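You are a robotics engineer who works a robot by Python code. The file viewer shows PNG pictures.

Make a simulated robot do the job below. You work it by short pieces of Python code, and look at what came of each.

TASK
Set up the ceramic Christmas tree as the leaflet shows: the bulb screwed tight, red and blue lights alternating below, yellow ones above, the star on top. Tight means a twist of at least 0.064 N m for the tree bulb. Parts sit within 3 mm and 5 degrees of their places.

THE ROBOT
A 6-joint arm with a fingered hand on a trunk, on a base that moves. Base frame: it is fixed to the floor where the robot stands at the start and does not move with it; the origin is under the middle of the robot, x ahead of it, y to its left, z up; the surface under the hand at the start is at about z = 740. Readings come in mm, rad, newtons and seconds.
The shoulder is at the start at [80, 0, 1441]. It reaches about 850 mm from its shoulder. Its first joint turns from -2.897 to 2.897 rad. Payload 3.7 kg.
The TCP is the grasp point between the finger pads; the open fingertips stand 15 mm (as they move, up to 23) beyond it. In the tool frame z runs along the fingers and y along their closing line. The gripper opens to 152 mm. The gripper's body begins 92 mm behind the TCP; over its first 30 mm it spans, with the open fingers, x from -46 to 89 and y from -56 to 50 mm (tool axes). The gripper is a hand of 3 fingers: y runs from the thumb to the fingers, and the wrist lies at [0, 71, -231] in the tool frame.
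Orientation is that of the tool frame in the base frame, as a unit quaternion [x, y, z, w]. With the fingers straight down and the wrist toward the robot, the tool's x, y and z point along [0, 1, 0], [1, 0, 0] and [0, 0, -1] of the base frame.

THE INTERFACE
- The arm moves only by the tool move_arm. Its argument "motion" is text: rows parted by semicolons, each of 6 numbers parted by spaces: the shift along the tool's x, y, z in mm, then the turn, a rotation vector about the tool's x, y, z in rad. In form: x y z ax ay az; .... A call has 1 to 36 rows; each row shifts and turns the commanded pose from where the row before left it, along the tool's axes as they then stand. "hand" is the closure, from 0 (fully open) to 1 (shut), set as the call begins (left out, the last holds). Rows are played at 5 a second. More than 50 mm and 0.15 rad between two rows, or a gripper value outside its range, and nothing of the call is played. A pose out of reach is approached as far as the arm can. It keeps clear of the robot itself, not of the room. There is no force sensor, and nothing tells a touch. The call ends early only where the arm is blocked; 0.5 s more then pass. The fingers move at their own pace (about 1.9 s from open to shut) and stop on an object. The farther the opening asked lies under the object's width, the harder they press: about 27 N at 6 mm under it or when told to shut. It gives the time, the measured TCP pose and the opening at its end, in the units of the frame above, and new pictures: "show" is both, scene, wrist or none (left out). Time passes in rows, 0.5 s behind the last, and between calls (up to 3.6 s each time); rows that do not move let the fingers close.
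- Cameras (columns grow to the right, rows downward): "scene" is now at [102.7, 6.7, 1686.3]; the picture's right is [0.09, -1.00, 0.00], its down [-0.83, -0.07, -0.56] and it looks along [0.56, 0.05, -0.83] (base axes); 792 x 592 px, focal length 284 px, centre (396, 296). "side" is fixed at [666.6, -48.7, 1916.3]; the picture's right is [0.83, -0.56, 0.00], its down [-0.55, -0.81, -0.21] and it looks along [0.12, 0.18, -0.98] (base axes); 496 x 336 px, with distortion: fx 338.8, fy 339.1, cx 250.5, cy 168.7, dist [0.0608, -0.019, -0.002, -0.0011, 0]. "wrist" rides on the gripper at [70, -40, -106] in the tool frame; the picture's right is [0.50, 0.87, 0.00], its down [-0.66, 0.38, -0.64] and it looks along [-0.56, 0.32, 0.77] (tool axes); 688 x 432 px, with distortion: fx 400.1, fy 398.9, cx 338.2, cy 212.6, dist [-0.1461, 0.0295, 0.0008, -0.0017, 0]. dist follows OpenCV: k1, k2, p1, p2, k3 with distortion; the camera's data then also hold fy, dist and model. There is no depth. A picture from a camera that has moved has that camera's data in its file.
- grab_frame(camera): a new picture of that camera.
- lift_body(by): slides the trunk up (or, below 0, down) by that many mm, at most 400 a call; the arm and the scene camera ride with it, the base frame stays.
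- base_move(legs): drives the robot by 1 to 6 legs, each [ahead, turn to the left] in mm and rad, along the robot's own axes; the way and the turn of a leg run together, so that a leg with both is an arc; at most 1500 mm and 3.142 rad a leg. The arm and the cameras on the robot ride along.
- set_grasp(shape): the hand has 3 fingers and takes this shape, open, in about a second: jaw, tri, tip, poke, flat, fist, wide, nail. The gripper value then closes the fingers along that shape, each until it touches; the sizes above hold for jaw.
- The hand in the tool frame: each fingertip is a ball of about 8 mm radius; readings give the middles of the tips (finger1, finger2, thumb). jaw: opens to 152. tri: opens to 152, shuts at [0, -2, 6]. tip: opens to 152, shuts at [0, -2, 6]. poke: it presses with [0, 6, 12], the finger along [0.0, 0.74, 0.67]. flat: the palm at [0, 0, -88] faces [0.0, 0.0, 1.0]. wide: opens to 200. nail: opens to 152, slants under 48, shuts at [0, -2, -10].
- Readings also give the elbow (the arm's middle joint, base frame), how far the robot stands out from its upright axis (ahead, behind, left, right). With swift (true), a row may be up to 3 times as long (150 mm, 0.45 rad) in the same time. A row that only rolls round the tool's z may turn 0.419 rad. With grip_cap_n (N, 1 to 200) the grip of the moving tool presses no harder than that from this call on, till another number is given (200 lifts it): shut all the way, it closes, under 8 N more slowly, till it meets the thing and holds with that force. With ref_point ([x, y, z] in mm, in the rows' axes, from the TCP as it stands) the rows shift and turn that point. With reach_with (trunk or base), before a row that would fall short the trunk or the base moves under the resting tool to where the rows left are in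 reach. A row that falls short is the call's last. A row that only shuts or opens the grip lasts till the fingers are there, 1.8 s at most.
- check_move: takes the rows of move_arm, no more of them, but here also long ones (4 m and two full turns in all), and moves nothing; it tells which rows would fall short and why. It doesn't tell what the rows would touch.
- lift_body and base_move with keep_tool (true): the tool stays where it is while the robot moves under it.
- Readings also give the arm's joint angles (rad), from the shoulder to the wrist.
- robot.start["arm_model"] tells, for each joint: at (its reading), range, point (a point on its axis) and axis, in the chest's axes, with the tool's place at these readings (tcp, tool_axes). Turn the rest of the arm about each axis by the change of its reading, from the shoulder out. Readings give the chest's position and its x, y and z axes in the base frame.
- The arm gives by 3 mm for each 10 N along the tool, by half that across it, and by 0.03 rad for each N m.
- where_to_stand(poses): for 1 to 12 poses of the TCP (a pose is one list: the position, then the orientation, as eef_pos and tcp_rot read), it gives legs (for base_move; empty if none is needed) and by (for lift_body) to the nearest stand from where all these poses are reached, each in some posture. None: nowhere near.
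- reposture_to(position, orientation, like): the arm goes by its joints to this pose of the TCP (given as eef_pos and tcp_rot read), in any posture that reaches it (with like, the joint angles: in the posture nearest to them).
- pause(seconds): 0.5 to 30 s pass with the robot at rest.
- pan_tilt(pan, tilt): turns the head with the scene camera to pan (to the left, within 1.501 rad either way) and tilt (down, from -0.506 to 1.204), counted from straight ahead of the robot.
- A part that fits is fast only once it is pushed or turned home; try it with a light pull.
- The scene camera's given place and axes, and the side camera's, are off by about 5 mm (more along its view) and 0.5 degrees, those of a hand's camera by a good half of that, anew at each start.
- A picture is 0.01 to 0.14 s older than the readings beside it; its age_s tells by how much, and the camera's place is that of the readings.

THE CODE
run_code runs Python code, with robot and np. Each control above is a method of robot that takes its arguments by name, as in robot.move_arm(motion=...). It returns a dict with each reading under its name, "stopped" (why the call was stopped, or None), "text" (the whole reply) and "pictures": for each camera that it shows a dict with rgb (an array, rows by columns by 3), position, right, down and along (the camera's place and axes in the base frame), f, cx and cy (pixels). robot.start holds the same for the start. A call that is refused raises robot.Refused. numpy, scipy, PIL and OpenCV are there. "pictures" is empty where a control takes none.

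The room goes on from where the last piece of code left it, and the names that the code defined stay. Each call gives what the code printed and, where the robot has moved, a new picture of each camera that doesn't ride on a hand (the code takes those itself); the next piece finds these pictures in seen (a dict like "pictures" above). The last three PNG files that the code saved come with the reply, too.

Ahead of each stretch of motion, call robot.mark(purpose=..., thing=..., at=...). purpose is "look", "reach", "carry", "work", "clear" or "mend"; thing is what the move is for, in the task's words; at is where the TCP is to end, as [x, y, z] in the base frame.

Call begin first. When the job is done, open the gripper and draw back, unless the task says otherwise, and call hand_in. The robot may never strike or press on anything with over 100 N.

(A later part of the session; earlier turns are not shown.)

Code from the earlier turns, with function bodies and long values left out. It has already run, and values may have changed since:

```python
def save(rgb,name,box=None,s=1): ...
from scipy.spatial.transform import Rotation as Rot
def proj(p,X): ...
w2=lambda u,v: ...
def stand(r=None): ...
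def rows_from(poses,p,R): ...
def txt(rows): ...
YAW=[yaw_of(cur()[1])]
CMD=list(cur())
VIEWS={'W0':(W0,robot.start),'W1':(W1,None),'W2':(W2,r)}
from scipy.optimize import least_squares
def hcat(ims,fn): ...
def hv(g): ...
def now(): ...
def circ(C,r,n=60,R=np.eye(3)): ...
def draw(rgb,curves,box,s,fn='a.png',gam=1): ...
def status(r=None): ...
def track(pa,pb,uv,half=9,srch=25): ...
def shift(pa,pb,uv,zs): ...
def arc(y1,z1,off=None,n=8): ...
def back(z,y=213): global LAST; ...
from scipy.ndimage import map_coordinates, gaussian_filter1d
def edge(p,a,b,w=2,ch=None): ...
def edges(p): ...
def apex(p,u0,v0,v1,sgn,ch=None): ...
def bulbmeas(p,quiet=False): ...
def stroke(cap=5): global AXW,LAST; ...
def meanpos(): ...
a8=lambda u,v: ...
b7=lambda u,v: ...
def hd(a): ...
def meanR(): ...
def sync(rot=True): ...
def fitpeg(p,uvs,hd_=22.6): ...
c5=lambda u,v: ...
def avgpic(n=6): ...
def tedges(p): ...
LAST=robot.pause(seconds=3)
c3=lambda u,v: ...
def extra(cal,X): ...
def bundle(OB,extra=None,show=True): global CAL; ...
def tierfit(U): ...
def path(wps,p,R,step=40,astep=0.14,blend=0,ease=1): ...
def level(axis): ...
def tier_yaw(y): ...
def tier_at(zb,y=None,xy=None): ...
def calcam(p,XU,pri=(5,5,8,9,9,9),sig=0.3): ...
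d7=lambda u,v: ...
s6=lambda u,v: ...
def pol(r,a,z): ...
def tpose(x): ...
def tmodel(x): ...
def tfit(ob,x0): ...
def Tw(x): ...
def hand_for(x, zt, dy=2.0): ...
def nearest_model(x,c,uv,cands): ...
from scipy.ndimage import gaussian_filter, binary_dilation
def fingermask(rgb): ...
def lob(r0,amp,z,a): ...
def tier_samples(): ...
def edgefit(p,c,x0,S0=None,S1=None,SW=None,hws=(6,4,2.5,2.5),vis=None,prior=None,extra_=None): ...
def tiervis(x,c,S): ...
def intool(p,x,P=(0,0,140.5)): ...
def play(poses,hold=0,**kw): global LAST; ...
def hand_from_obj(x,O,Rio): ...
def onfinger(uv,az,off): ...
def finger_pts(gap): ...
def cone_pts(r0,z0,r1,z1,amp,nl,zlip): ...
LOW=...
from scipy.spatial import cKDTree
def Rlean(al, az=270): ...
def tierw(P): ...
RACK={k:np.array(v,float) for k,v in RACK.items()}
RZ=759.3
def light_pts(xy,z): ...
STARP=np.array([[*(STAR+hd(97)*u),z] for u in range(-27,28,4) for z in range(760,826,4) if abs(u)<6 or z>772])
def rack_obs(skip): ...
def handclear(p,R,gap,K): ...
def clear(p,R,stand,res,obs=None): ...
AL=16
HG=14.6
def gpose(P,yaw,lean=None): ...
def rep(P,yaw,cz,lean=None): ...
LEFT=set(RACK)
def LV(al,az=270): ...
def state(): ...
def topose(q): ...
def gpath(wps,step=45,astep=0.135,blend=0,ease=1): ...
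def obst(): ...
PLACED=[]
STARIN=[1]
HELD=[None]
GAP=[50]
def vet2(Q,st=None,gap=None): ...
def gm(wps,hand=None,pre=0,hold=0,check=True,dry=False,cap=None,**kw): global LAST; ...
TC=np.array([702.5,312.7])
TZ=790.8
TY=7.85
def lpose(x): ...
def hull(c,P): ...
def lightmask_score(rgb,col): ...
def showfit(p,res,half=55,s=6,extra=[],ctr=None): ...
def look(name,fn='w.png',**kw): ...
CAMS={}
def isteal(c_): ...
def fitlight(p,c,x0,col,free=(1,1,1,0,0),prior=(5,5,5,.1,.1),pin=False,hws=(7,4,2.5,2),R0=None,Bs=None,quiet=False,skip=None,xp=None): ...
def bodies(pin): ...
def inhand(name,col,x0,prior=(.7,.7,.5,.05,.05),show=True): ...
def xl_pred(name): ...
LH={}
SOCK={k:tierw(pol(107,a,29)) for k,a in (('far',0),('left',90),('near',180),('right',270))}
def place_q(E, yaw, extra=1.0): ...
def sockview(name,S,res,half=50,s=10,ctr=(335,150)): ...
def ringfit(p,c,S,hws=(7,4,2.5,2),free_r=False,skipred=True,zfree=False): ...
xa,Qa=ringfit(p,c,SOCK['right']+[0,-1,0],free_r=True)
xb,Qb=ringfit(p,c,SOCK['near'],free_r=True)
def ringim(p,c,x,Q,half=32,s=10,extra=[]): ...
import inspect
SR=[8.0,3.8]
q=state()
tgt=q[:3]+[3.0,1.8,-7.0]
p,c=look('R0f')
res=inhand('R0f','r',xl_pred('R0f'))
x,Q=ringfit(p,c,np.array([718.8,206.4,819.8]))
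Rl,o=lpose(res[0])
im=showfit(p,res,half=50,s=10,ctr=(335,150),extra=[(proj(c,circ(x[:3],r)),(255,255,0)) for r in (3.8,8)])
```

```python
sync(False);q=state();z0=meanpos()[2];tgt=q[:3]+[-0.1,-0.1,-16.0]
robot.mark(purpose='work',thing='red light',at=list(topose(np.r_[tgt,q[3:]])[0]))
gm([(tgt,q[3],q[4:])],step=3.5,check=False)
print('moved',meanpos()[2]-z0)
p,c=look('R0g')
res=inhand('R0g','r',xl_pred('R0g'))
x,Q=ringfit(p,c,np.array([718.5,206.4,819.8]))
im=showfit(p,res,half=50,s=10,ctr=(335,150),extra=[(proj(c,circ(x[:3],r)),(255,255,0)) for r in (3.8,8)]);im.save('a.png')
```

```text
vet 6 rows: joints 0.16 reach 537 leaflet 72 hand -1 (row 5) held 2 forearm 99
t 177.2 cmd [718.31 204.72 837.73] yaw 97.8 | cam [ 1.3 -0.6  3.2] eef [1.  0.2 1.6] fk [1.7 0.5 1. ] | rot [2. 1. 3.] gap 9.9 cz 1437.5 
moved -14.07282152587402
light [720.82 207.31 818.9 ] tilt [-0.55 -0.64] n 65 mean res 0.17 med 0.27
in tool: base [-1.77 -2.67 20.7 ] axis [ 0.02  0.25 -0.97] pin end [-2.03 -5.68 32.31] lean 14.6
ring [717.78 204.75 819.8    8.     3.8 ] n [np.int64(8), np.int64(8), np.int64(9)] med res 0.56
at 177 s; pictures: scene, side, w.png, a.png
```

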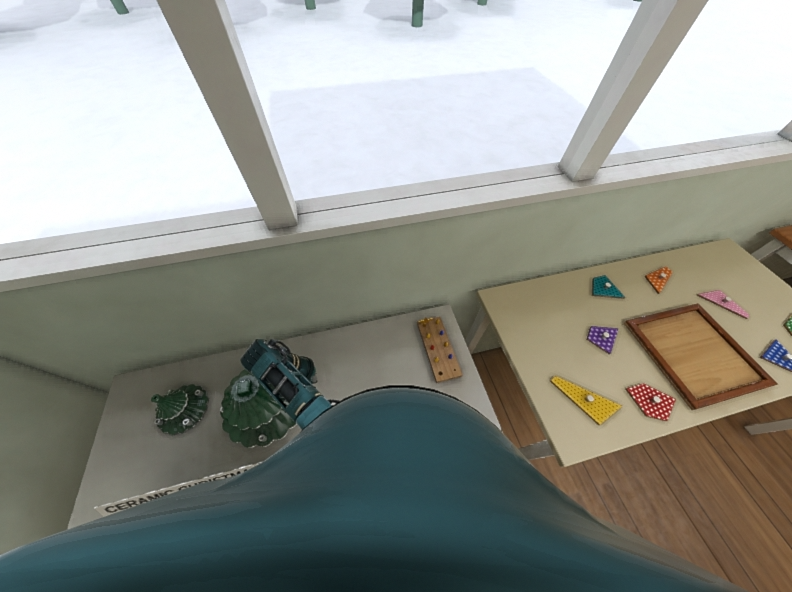

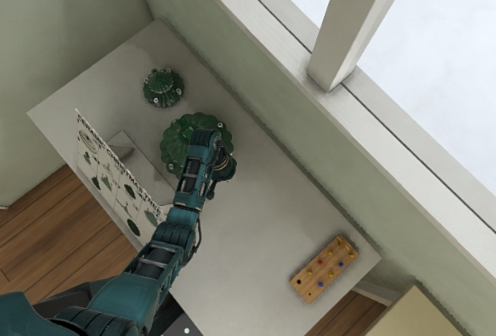

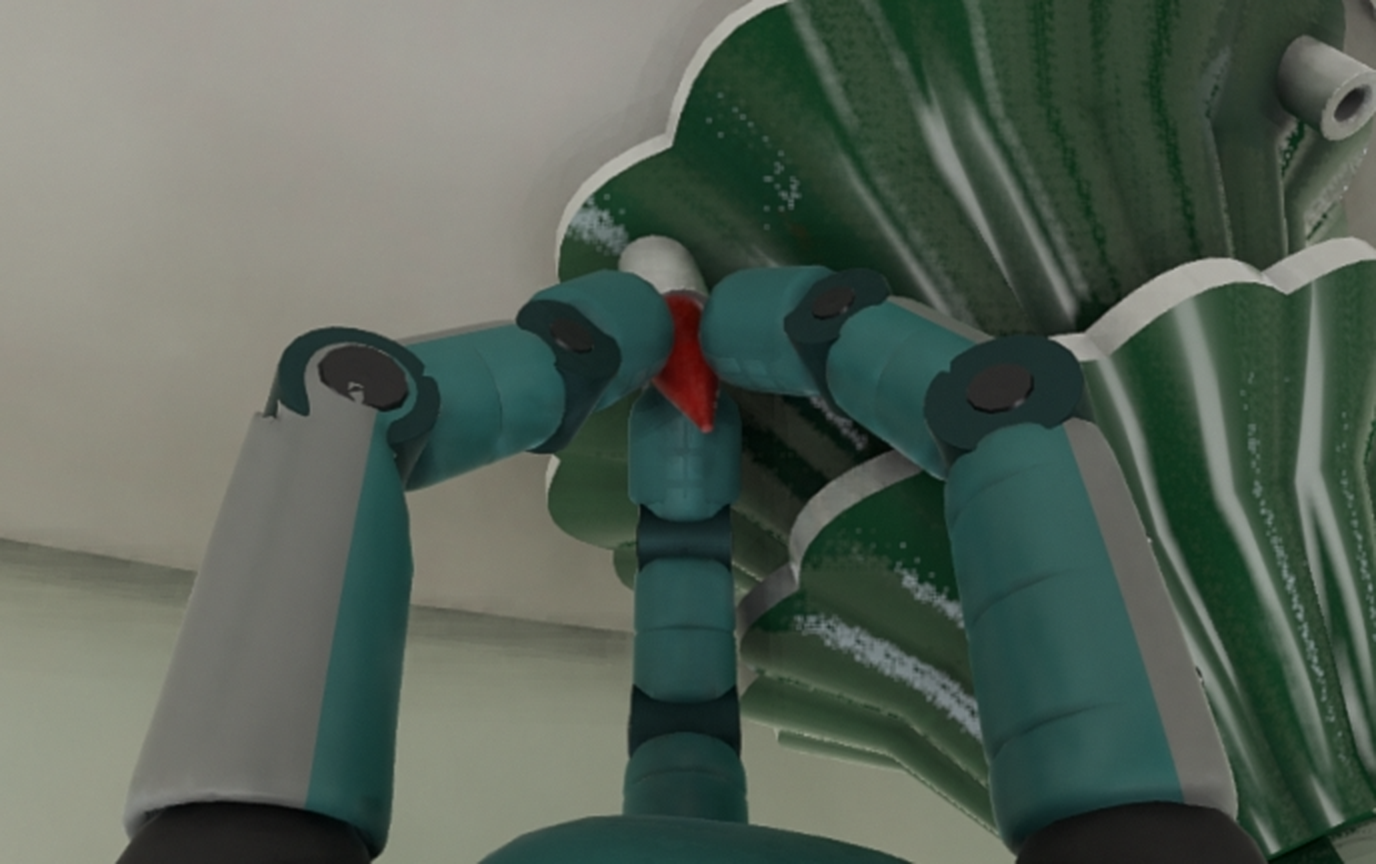

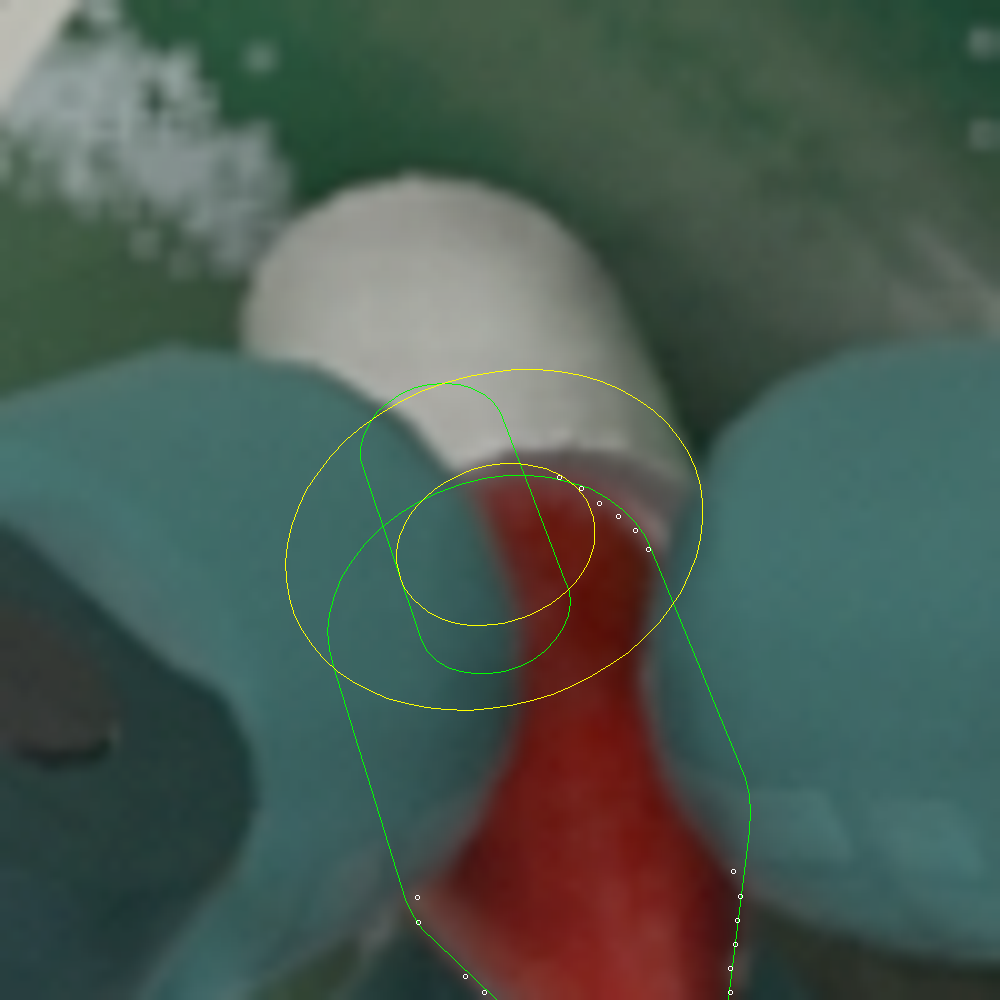

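```python
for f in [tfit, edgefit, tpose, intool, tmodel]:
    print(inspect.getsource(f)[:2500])
for n in ['R0e','R0f','R0g']:
    p=VIEWS[n][0];c=CAMS[n][0]
    x,Q=ringfit(p,c,np.array([597.9,297.4,819.8]))
```

```text
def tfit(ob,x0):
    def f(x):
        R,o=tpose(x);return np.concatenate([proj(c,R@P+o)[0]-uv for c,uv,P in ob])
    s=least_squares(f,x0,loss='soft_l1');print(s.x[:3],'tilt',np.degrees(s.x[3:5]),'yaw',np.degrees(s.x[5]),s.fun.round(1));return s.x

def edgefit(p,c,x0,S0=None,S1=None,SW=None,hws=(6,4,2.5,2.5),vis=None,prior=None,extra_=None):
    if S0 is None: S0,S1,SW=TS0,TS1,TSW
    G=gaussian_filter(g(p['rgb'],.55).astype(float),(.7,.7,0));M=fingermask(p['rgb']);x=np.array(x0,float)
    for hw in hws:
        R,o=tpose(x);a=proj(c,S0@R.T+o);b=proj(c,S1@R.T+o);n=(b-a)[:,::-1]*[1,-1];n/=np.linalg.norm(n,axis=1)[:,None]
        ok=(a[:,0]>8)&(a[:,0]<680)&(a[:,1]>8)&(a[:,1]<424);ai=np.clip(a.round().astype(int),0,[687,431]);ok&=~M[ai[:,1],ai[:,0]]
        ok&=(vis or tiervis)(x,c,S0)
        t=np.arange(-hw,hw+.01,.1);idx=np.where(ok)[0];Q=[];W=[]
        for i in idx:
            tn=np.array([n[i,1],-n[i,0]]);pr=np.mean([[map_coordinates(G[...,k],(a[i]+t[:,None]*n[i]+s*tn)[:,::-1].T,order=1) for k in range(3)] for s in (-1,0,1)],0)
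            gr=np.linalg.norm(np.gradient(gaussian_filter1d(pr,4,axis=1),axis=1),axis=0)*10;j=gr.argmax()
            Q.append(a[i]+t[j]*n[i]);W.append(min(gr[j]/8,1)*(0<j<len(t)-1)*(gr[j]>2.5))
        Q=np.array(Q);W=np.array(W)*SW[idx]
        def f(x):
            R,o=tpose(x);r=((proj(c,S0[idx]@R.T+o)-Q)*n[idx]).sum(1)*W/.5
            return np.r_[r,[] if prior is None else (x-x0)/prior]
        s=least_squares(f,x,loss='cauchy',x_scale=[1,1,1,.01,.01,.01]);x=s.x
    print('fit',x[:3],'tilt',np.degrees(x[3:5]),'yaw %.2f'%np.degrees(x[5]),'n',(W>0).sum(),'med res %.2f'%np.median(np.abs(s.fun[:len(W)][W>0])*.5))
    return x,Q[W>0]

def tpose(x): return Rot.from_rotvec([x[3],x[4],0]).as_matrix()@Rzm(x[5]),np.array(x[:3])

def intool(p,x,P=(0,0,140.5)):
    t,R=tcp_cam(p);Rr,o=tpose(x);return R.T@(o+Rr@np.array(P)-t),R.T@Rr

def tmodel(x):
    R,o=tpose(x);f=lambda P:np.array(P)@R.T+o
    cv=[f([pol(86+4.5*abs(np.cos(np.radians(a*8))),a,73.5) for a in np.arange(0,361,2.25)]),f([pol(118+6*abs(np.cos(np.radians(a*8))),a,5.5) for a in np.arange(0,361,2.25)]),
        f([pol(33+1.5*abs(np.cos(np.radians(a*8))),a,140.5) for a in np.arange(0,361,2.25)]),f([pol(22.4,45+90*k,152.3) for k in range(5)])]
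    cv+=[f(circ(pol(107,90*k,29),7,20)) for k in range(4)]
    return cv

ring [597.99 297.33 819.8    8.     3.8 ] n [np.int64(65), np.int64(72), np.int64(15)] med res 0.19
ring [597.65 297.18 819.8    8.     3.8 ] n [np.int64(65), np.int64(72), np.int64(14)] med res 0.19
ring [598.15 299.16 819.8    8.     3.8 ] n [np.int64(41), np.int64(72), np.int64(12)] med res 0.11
at 177 s; pictures: none, as the robot has not moved
```

```python
print(LOW)
for n in ['R0e','R0f','R0g']:
    p=VIEWS[n][0];c=CAMS[n][0]
    x,Q=edgefit(p,c,np.array(LOW,float))
    print(n,CAMS[n][1], Rot.from_matrix(CAMS[n][2]@CAMS['R0e'][2].T).as_rotvec()*1e3)
```

```text
[[ 90.73   0.    73.5 ]
 [ 89.13   0.    75.41]
 [ 87.53   0.    77.33]
 ...
 [ 11.   -19.05 154.  ]
 [ 16.85 -14.14 154.  ]
 [ 20.67  -7.52 154.  ]]
Traceback (most recent call last):
  File "code79", line 5, in <module>
    x,Q=edgefit(p,c,np.array(LOW,float))
        ~~~~~~~^^^^^^^^^^^^^^^^^^^^^^^^^
  File "code58", line 24, in edgefit
    R,o=tpose(x);a=proj(c,S0@R.T+o);b=proj(c,S1@R.T+o);n=(b-a)[:,::-1]*[1,-1];n/=np.linalg.norm(n,axis=1)[:,None]
        ~~~~~^^^
  File "code54", line 14, in tpose
    def tpose(x): return Rot.from_rotvec([x[3],x[4],0]).as_matrix()@Rzm(x[5]),np.array(x[:3])
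                         ~~~~~~~~~~~~~~~^^^^^^^^^^^^^^^
ValueError: setting an array element with a sequence. The requested array has an inhomogeneous shape after 1 dimensions. The detected shape was (3,) + inhomogeneous part.
at 177 s; pictures: none, as the robot has not moved
```

```python
XL=np.array([*TC,TZ,0,0,np.radians(TY)])
for n in ['R0e','R0f','R0g']:
    p=VIEWS[n][0];c=CAMS[n][0]
    x,Q=edgefit(p,c,XL)
    print(n,CAMS[n][1], Rot.from_matrix(CAMS[n][2]@CAMS['R0e'][2].T).as_rotvec()*1e3)
```

```text
fit [704.53 311.77 789.52] tilt [ 0.5  -0.12] yaw 8.82 n 153 med res 0.68
R0e [715.88 202.66 860.97] [0. 0. 0.]
fit [702.82 310.66 789.42] tilt [-2.01 -0.36] yaw 8.26 n 124 med res 0.56
R0f [718.41 204.82 853.73] [ 1.86  0.34 -0.34]
fit [702.64 310.68 790.73] tilt [-1.71 -0.68] yaw 8.31 n 95 med res 0.61
R0g [719.66 204.74 839.66] [ 4.58 -0.87 -0.27]
at 177 s; pictures: none, as the robot has not moved
```

```python
S_a=robot.grab_frame(camera='scene')['pictures']['scene']
z0=meanpos()[2];q=state();tgt=q[:3]+[0,0,-2.0]
robot.mark(purpose='work',thing='red light',at=list(topose(np.r_[tgt,q[3:]])[0]))
gm([(tgt,q[3],q[4:])],step=1.01,check=False)
print('moved',meanpos()[2]-z0)
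p,c=look('R0h')
S_b=robot.grab_frame(camera='scene')['pictures']['scene']
```

```text
vet 2 rows: joints 0.22 reach 539 leaflet 72 hand -3 (row 1) held 8 forearm 99
t 177.8 cmd [718.31 204.72 835.73] yaw 97.8 | cam [ 1.3 -0.5  4.9] eef [1.  0.2 3.2] fk [ 0.9 -0.3  2.5] | rot [ 3. -0.  3.] gap 9.9 cz 1437.5 
moved -0.42621311381799387
at 178 s; pictures: scene, side, w.png
```

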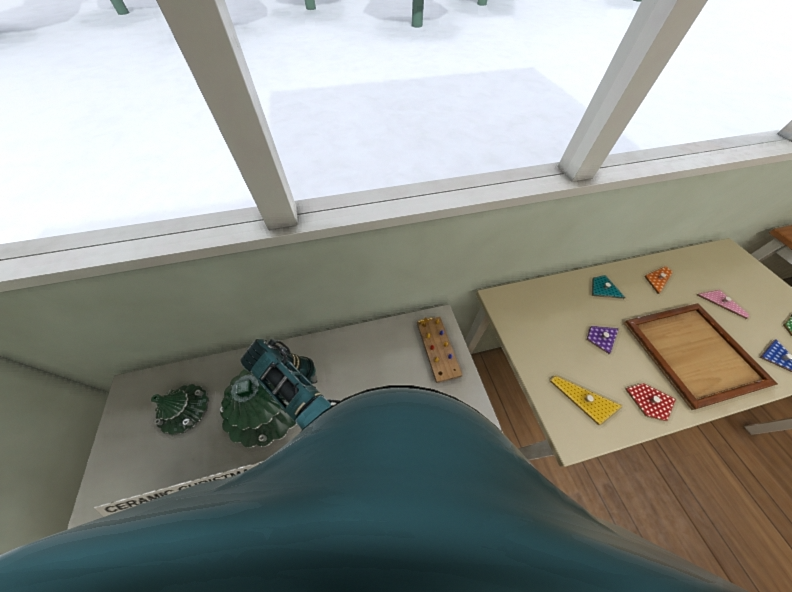

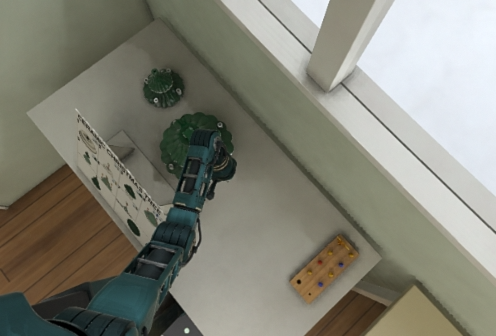

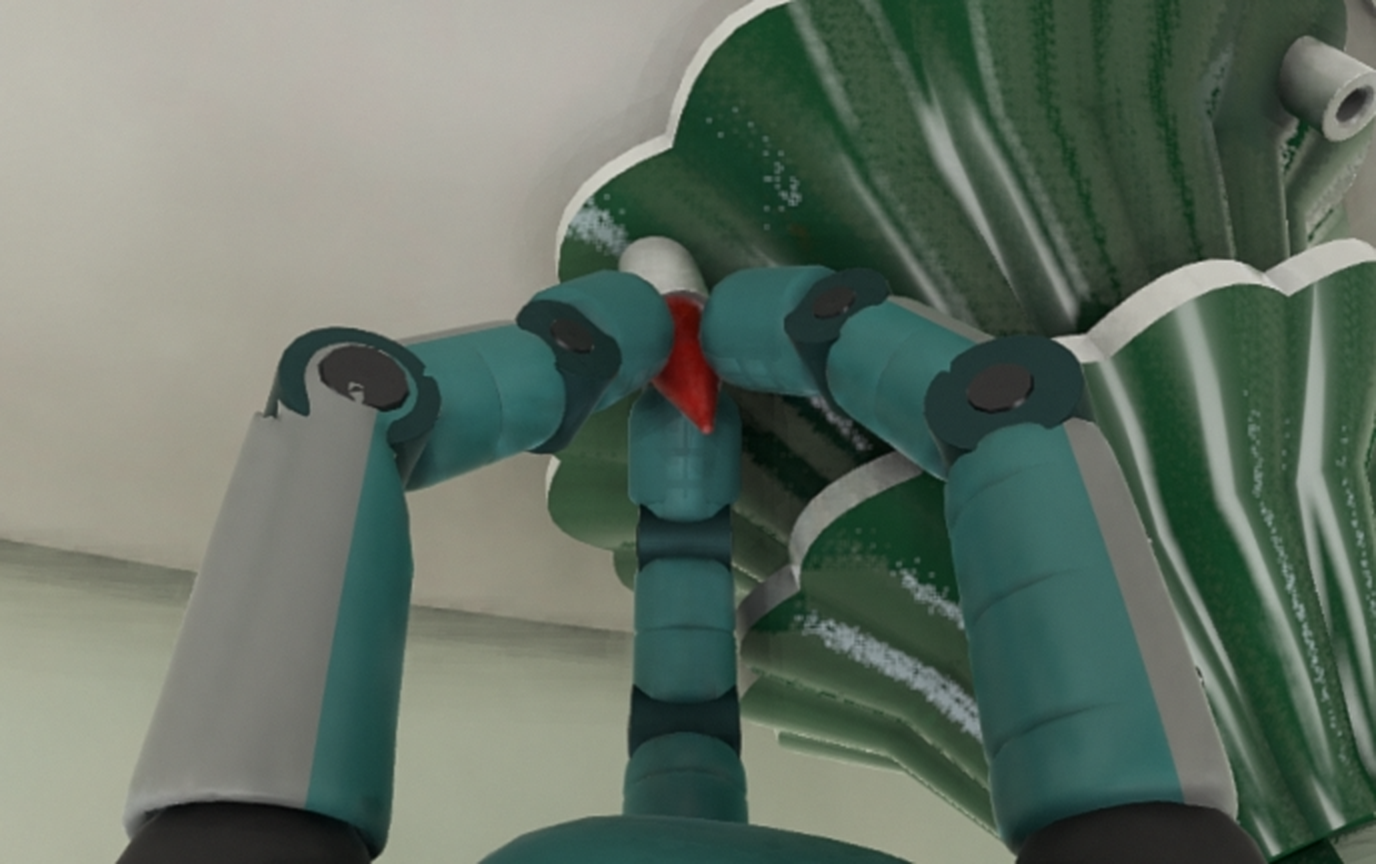

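```python
z0=meanpos()[2];q=state();tgt=q[:3]+[0.5,0,5.8]
robot.mark(purpose='work',thing='red light',at=list(topose(np.r_[tgt,q[3:]])[0]))
gm([(tgt,q[3],q[4:])],step=3,check=False)
print('moved',meanpos()[2]-z0)
p,c=look('R0i')
S_c=robot.grab_frame(camera='scene')['pictures']['scene']
from PIL import Image
ims=[Image.fromarray(VIEWS[n][0]['rgb'][100:230,290:390]).resize((500,650),Image.LANCZOS) for n in ['R0g','R0h','R0i']]
o=Image.new('RGB',(1500,650));[o.paste(i,(500*k,0)) for k,i in enumerate(ims)];o.save('a.png')
```

```text
vet 2 rows: joints 0.20 reach 539 leaflet 73 hand -1 (row 0) held 5 forearm 99
t 178.5 cmd [718.81 204.72 841.53] yaw 97.8 | cam [-0.3  1.3 -1.2] eef [-0.3  1.3 -0.5] fk [ 0.7  1.3 -2.4] | rot [-1.  2.  5.] gap 9.8 cz 1437.0 
moved 0.9363842402666478
at 179 s; pictures: scene, side, w.png, a.png
```

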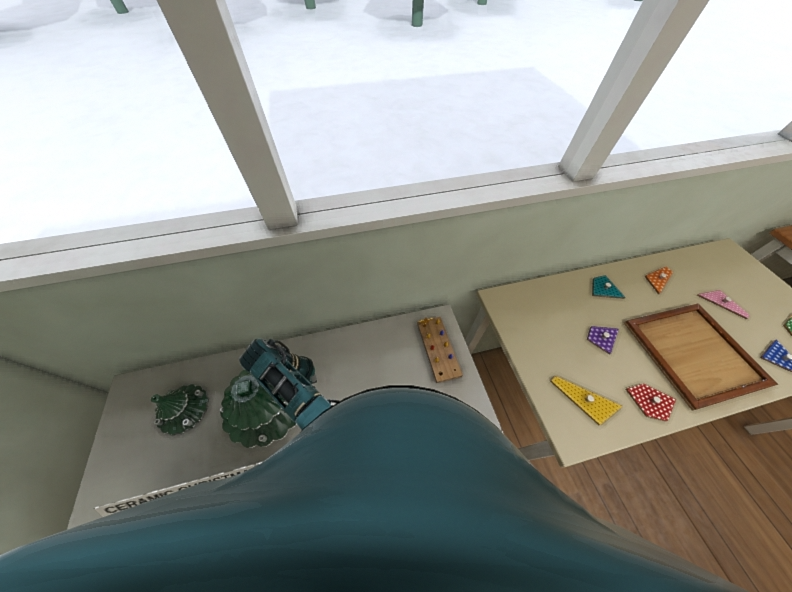

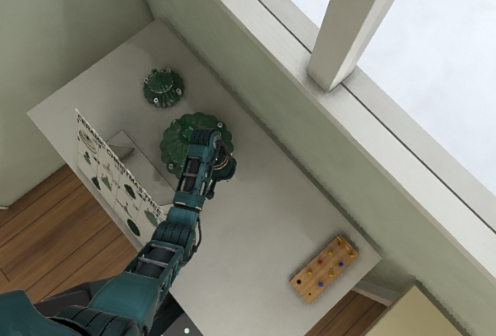

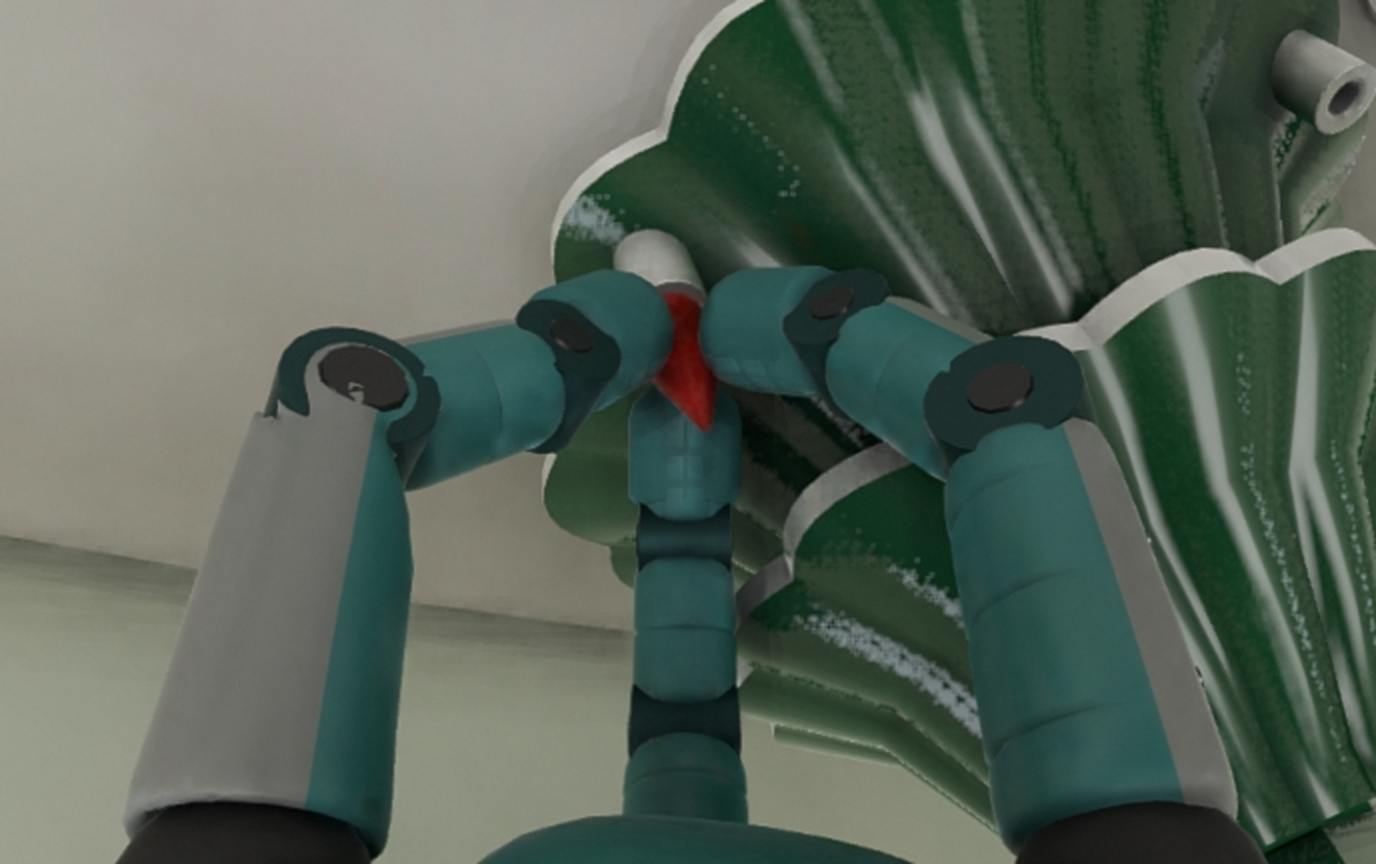

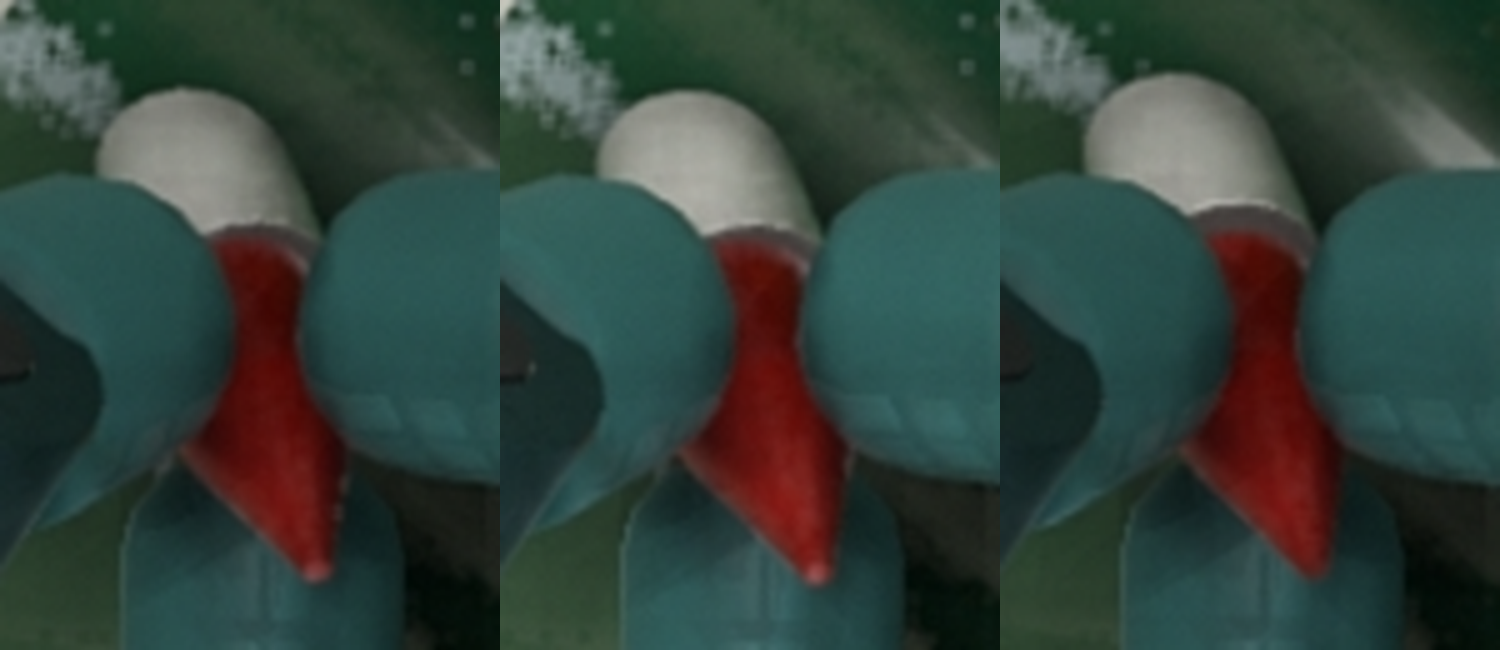

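```python
pa,pb=VIEWS['R0h'][0],VIEWS['R0i'][0]
uv=[w2(672,148),w2(1355,102),w2(1290,293),w2(1088,336),w2(792,560),w2(655,240),w2(1295,40),w2(783,738),w2(1215,262),w2(1360,243)]
uv=[np.array(u).ravel() for u in uv]
zs=[796,819.8,865,865,865,802,803,865,865,865]
print(shift(pa,pb,uv,zs))
print(shift(VIEWS['R0g'][0],pa,uv,zs))
print(track(pa,pb,uv)-np.array(uv))
tip=[np.array([353.,213]),np.array([345.,148])]
print(track(pa,pb,tip,half=3)-np.array(tip))
for n in ['R0f','R0g','R0h','R0i']: print(n,CAMS[n][1])
uvs=[(262,437),(243,388),(230,400),(225,430),(188,420),(433,320)]
print(track(S_a,S_b,uvs,half=5)-np.array(uvs));print(track(S_b,S_c,uvs,half=5)-np.array(uvs))
```

```text
(array([0.07, 1.29, 1.58]), array([-0.73,  2.02,  0.32]), np.float64(1.4474520815173264))
(array([-0.01, -0.18, -0.16]), array([-0.24, -0.99, -0.84]), np.float64(1.925982790643502))
[[-3.27 -3.44]
 [-3.75 -3.67]
 [-4.17 -6.12]
 [-4.92 -5.21]
 [-3.38 -5.46]
 [-3.76 -2.97]
 [-3.42 -2.57]
 [-2.83 -2.7 ]
 [-3.97 -5.42]
 [-5.95 -5.41]]
[[-6.71 -0.89]
 [-2.57 -4.32]]
R0f [718.41 204.82 853.73]
R0g [719.66 204.74 839.66]
R0h [719.36 204.51 839.23]
R0i [718.83 206.01 840.17]
[[ 0.05 -0.12]
 [ 0.07 -0.2 ]
 [ 0.11 -0.08]
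 [-0.06 -0.36]
 [-0.01 -0.05]
 [-0.34 -0.05]]
[[ 0.18  0.3 ]
 [-0.06  0.51]
 [-0.08  0.14]
 [ 0.06  0.47]
 [-0.12  0.26]
 [ 0.52  0.  ]]
at 179 s; pictures: none, as the robot has not moved
```

```python
print(RACK,AL,HG,stand())
def pickscan(k,yaws,cz,gap=23,lean=None):
    global LEFT
    P=[light_pts(RACK[j],RZ) for j in LEFT if j!=k]+[STARP]*STARIN[0];K=cKDTree(np.vstack(P))
    for y in yaws:
        p,R=gpose([*RACK[k][:2],RZ+HG],y,lean)
        print(k,y,'hand %.1f'%handclear(p,R,gap,K),rep([*RACK[k][:2],RZ+HG],y,cz,lean),'| up',rep([*RACK[k][:2],RZ+HG+45],y,cz,lean))
pickscan('b1',range(-40,150,10),1437)
```

```text
{'r0': array([ 741.2, -291.2]), 'b1': array([ 786.96, -285.3 ]), 'y2': array([ 832.27, -279.98]), 'b3': array([ 878.2, -274.3]), 'y4': array([ 923.27, -268.07]), 'y1': array([ 781.32, -235.43]), 'r2': array([ 826.4, -230. ]), 'y3': array([ 871.8, -224.2])} 16 14.6 (346.7, -33.7, np.float64(-0.20575027249168204), 1437.0)
b1 -40 hand 9.4 m0.47 d602 c275 j7 0.1 | up m0.20 d571 c240 j7 0.1
b1 -30 hand 12.5 m0.47 d602 c274 j7 -0.0 | up m0.20 d571 c240 j7 -0.1
b1 -20 hand 15.3 m0.47 d602 c274 j7 -0.2 | up m0.21 d571 c240 j7 -0.2
b1 -10 hand 18.2 m0.48 d602 c274 j7 -0.4 | up m0.23 d571 c240 j7 -0.4
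b1 0 hand 16.0 m0.48 d601 c273 j7 -0.5 | up m0.26 d571 c239 j7 -0.6
b1 10 hand 11.5 m0.48 d601 c272 j7 -0.7 | up m0.30 d571 c239 j7 -0.7
b1 20 hand 8.5 m0.49 d601 c271 j7 -0.8 | up m0.35 d571 c238 j7 -0.9
b1 30 hand 7.8 m0.50 d601 c270 j7 -1.0 | up m0.41 d570 c238 j7 -1.1
b1 40 hand 9.6 m0.50 d600 c269 j7 -1.1 | up m0.47 d570 c237 j7 -1.2
b1 50 hand 10.5 m0.51 d600 c268 j7 -1.3 | up m0.54 d570 c237 j7 -1.4
b1 60 hand 6.8 m0.52 d600 c267 j7 -1.4 | up m0.61 d569 c236 j7 -1.5
b1 70 hand 4.2 m0.53 d599 c266 j7 -1.6 | up m0.68 d569 c236 j7 -1.7
b1 80 hand 4.1 m0.53 d599 c265 j7 -1.7 | up m0.75 d569 c235 j7 -1.9
b1 90 hand 6.7 m0.54 d599 c264 j7 -1.9 | up m0.81 d568 c235 j7 -2.0
b1 100 hand 11.1 m0.54 d598 c264 j7 -2.1 | up m0.79 d568 c235 j7 -2.2
b1 110 hand 15.9 m0.55 d598 c263 j7 -2.3 | up m0.60 d568 c234 j7 -2.4
b1 120 hand 19.9 m0.49 d598 c263 j7 -2.5 | up m0.41 d568 c234 j7 -2.6
b1 130 hand 17.2 m0.27 d598 c263 j7 -2.7 | up m0.21 d567 c234 j7 -2.8
b1 140 hand 14.3 m0.03 d598 c262 j7 -3.0 | up m0.01 d567 c234 j7 -3.0
at 179 s; pictures: none, as the robot has not moved
```

```python
LOWW=tierw(LOW)
def tierclear(q,gap):
    S=np.array([SOCK[k][:2] for k in SOCK]);m=np.min(np.linalg.norm(LOWW[:,None,:2]-S[None],axis=2),axis=1)>9
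    return handclear(*topose(q),gap,cKDTree(LOWW[m]))
q=state();qd=np.r_[q[:3]+[0,-1.2,-3.2],q[3:]]
print([round(tierclear(qd,g_),1) for g_ in (10,18,22,26)])
robot.mark(purpose='work',thing='red light',at=list(topose(qd)[0]))
gm([(qd[:3],qd[3],qd[4:])],step=3.5,check=False)
p,c=look('R0j')
HELD[0]=None;PLACED.append(light_pts([718.6,206.2],819.8))
sync(False);q=state();R=CMD[1]
up=q[:3]-R[:,2]*8+[0,0,22]
W=[(up,q[3],q[4:]),(up+[15,-70,18],q[3]-12,q[4:]),([778,-215,858],20,LV(AL)),([*RACK['b1'],RZ+HG+45],5,LV(AL))]
GAP[0]=24
print(gm(W,dry=True,blend=40))
Q=gpath(W,blend=40);K=cKDTree(PLACED[0])
print([round(handclear(*topose(x),24,K),1) for x in [q]+list(Q[:4])]);print(Q[:4])
```

```text
[np.float64(-0.1), np.float64(-0.2), np.float64(-0.2), np.float64(-0.0)]
vet 1 rows: joints 0.21 reach 536 leaflet 71 hand -0 (row 0) held 6 forearm 99
t 179.0 cmd [718.81 203.52 838.33] yaw 97.8 | cam [0.  0.5 2. ] eef [-0.4  1.2 -0.3] fk [1.6 1.1 0.5] | rot [1. 0. 5.] gap 9.8 cz 1437.7 
vet 14 rows: joints -0.03 reach 571 leaflet 76 hand 4 (row 0) held 99 forearm 99
False
[np.float64(3.0), np.float64(8.7), np.float64(31.8), np.float64(67.6), np.float64(103.0)]
[[719.59 202.65 854.52  97.53  -0.24   0.01  -0.  ]
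 [727.64 164.9  872.93  91.15  -0.24   0.01  -0.  ]
 [735.23 123.09 878.7   83.71  -0.24   0.01  -0.  ]
 [740.69  82.92 877.62  76.22  -0.25   0.01  -0.  ]]
at 179 s; pictures: scene, side, w.png
```

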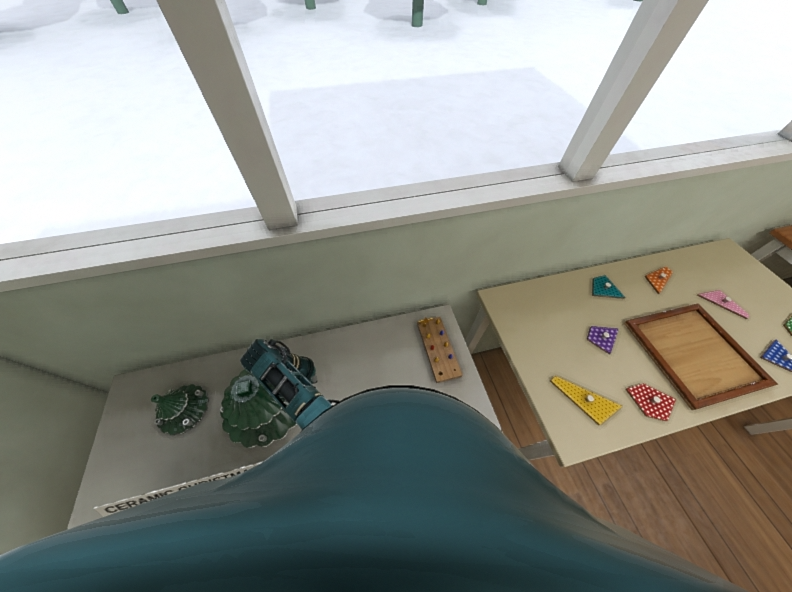

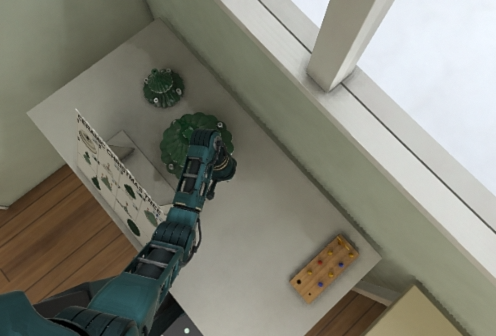

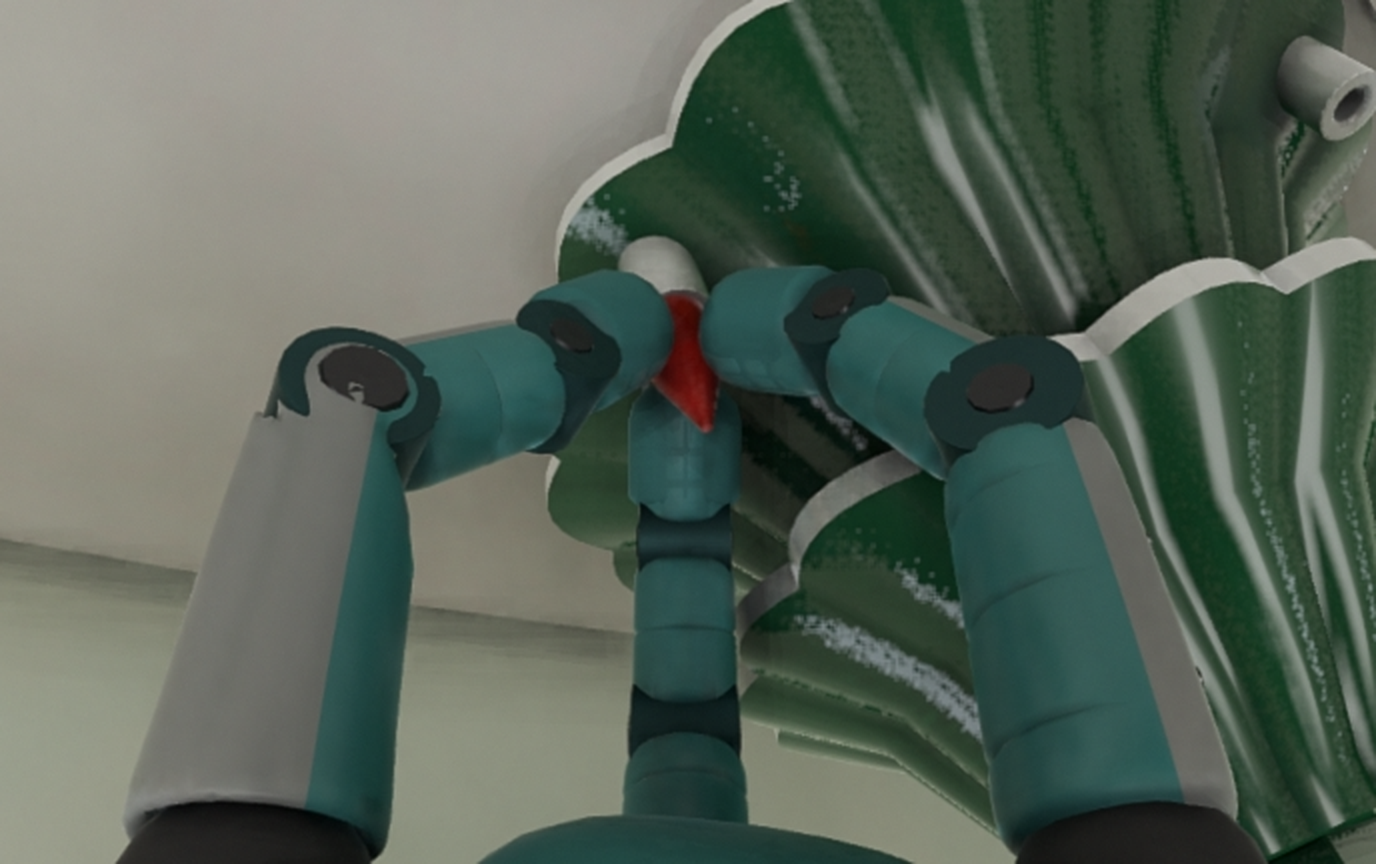

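```python
S=np.array([SOCK[k][:2] for k in SOCK]);m=np.min(np.linalg.norm(LOWW[:,None,:2]-S[None],axis=2),axis=1)>9;K=cKDTree(LOWW[m])
p_,R_=topose(state())
for gap in (10,22):
    F=finger_pts(gap);X=F[:,:3]@R_.T+p_;d,i=K.query(X);d-=F[:,3]
    for j in np.argsort(d)[:4]:
        T=K.data[i[j]];print(gap,'%.1f'%d[j],F[j],'tier r %.1f z %.1f'%(np.linalg.norm(T[:2]-TC),T[2]))
for x in Q: print(x[:4],rep(x[:3],x[3],1437))
```

```text
10 -0.5 [11.26  6.5   6.   10.3 ] tier r 94.8 z 828.6
10 0.3 [-11.26   6.5    6.    10.3 ] tier r 94.1 z 828.6
10 0.9 [ 31.45  18.16 -22.    11.  ] tier r 89.8 z 864.3
10 1.1 [12.96  7.48  4.   10.32] tier r 93.2 z 830.5
22 -0.4 [ 31.83  18.38 -15.33  10.67] tier r 89.8 z 859.8
22 -0.4 [ 34.81  20.1  -22.    11.  ] tier r 90.3 z 864.3
22 -0.4 [16.45  9.5   6.   10.3 ] tier r 93.3 z 828.6
22 -0.3 [ 33.32  19.24 -18.67  10.83] tier r 90.3 z 864.3
[719.59 202.65 854.52  97.53] m0.15 d515 c74 j7 -1.1
[727.64 164.9  872.93  91.15] m0.05 d491 c82 j7 -1.1
[735.23 123.09 878.7   83.71] m0.01 d475 c92 j7 -1.1
[740.69  82.92 877.62  76.22] m-0.01 d466 c102 j7 -1.0
[745.66  43.2  875.    68.72] m-0.01 d461 c113 j7 -1.0
[750.64   3.48 872.39  61.23] m-0.01 d460 c122 j7 -1.0
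[755.61 -36.25 869.77  53.73] m-0.01 d462 c129 j7 -1.0
[760.59 -75.97 867.15  46.24] m0.00 d468 c136 j7 -1.0
[ 765.56 -115.69  864.54   38.74] m0.02 d477 c145 j7 -1.0
[ 770.54 -155.41  861.92   31.24] m0.03 d489 c157 j7 -0.9
[ 775.48 -194.85  858.27   23.75] m0.06 d505 c173 j7 -0.9
[ 780.21 -232.29  847.19   16.25] m0.11 d528 c194 j7 -0.8
[ 784.72 -267.73  828.68    8.75] m0.21 d556 c222 j7 -0.7
[ 786.96 -285.3   818.9     5.  ] m0.28 d571 c240 j7 -0.7
at 179 s; pictures: none, as the robot has not moved
```

```python
q=state();R=CMD[1]
up=q[:3]+[0.5,-3.5,24]
W=[(q[:3]+[0,-1,9],q[3],q[4:]),(up,q[3],q[4:]),(up+[12,-60,6],q[3]-10,LV(15)),([765,-80,848],45,LV(AL)),([780,-215,842],18,LV(AL)),([*RACK['b1'],RZ+HG+45],5,LV(AL))]
GAP[0]=21
ok=gm(W,dry=True,blend=12,ease=2)
Q=gpath(W,blend=12,ease=2);K=cKDTree(PLACED[0])
print([(round(handclear(*topose(x),21,K),1),round(tierclear(x,21),1)) for x in [q]+list(Q[:4])]);print(Q[:4])
```

```text
vet 15 rows: joints 0.05 reach 571 leaflet 75 hand 2 (row 0) held 99 forearm 99
[(np.float64(1.5), np.float64(-0.4)), (np.float64(5.7), np.float64(2.4)), (np.float64(13.6), np.float64(23.6)), (np.float64(48.7), np.float64(62.5)), (np.float64(82.7), np.float64(92.1))]
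[[719.12 203.94 847.56  97.85  -0.24   0.01  -0.  ]
 [723.68 181.15 859.33  94.32  -0.25   0.01  -0.  ]
 [731.89 138.88 862.72  87.14  -0.26   0.    -0.  ]
 [737.84  99.94 860.31  79.68  -0.27   0.     0.  ]]
at 179 s; pictures: none, as the robot has not moved
```

```python
def gseg(segs):
    global state
    st0=state;Qs=[];s=st0()
    try:
        for wps,kw in segs:
            state=lambda s=s:s
            Q=gpath(wps,**kw);Qs.append(Q);s=Q[-1]
    finally: state=st0
    return np.vstack(Qs)
def gq(Q,hand=None,pre=0,hold=0,check=True,dry=False,cap=None):
    global LAST
    if hand is not None and hand<0.99: GAP[0]=152*(1-hand)
    ok=vet2(Q)
    if dry: return ok
    assert ok or not check
    poses=[topose(q) for q in Q];rows=[np.zeros(6)]*pre+rows_from(poses,*CMD)+[np.zeros(6)]*hold;a={}
    if hand is not None: a['hand']=float(hand)
    if cap: a['grip_cap_n']=cap
    for i in range(0,len(rows),36):
        LAST=robot.move_arm(motion=txt(rows[i:i+36]),**a)
        if LAST['stopped']: print(LAST['text']);break
    CMD[0],CMD[1]=poses[-1];YAW[0]=Q[-1][3];status()
def tcp_of(w): return [round(float(v),1) for v in topose(np.r_[w[0],w[1],w[2]] if isinstance(w,tuple) else w)[0]]
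q=state();up=q[:3]+[0.5,-3.5,24]
Q=gseg([([(q[:3]+[0,-1,8],q[3],q[4:])],dict(step=10)),([(up,q[3],q[4:])],dict(step=20)),
        ([(up+[12,-60,6],q[3]-10,LV(15)),([765,-80,848],45,LV(AL)),([780,-215,842],18,LV(AL)),([*RACK['b1'],RZ+HG+45],5,LV(AL))],dict(blend=30))])
robot.mark(purpose='clear',thing='red light',at=tcp_of(Q[1]))
gq(Q[:2],hand=hv(21),pre=1)
p,c=look('R0k',fn='b.png')
robot.mark(purpose='reach',thing='blue light',at=tcp_of(Q[-1]))
gq(Q[2:],hand=hv(26))
p,c=look('B1a')
res=fitlight(p,c,[*RACK['b1'],RZ,0,0],'b',free=(1,1,0,0,0));showfit(p,res).save('a.png')
```

```text
vet 2 rows: joints 0.12 reach 531 leaflet 74 hand 1 (row 0) held 99 forearm 99
t 180.8 cmd [719.7  200.94 863.04] yaw 97.8 | cam [-0.8 -1.3 -2.2] eef [-0.6 -2.3 -3.7] fk [-0.7 -2.3 -3.9] | rot [1. 1. 4.] gap 20.3 cz 1437.6 
vet 14 rows: joints 0.05 reach 571 leaflet 77 hand 14 (row 0) held 99 forearm 99
t 184.2 cmd [ 785.32 -285.45  824.67] yaw 5.0 | cam [ 3.2  2.6 -1.5] eef [ 3.   2.7 -1.9] fk [ 5.2  2.9 -2.8] | rot [ 4. -0.  1.] gap 25.9 cz 1437.6 
light [ 787.9  -286.52  759.3 ] tilt [0. 0.] n 85 mean res 0.08 med 0.19
at 184 s; pictures: scene, side, b.png, w.png, a.png
```

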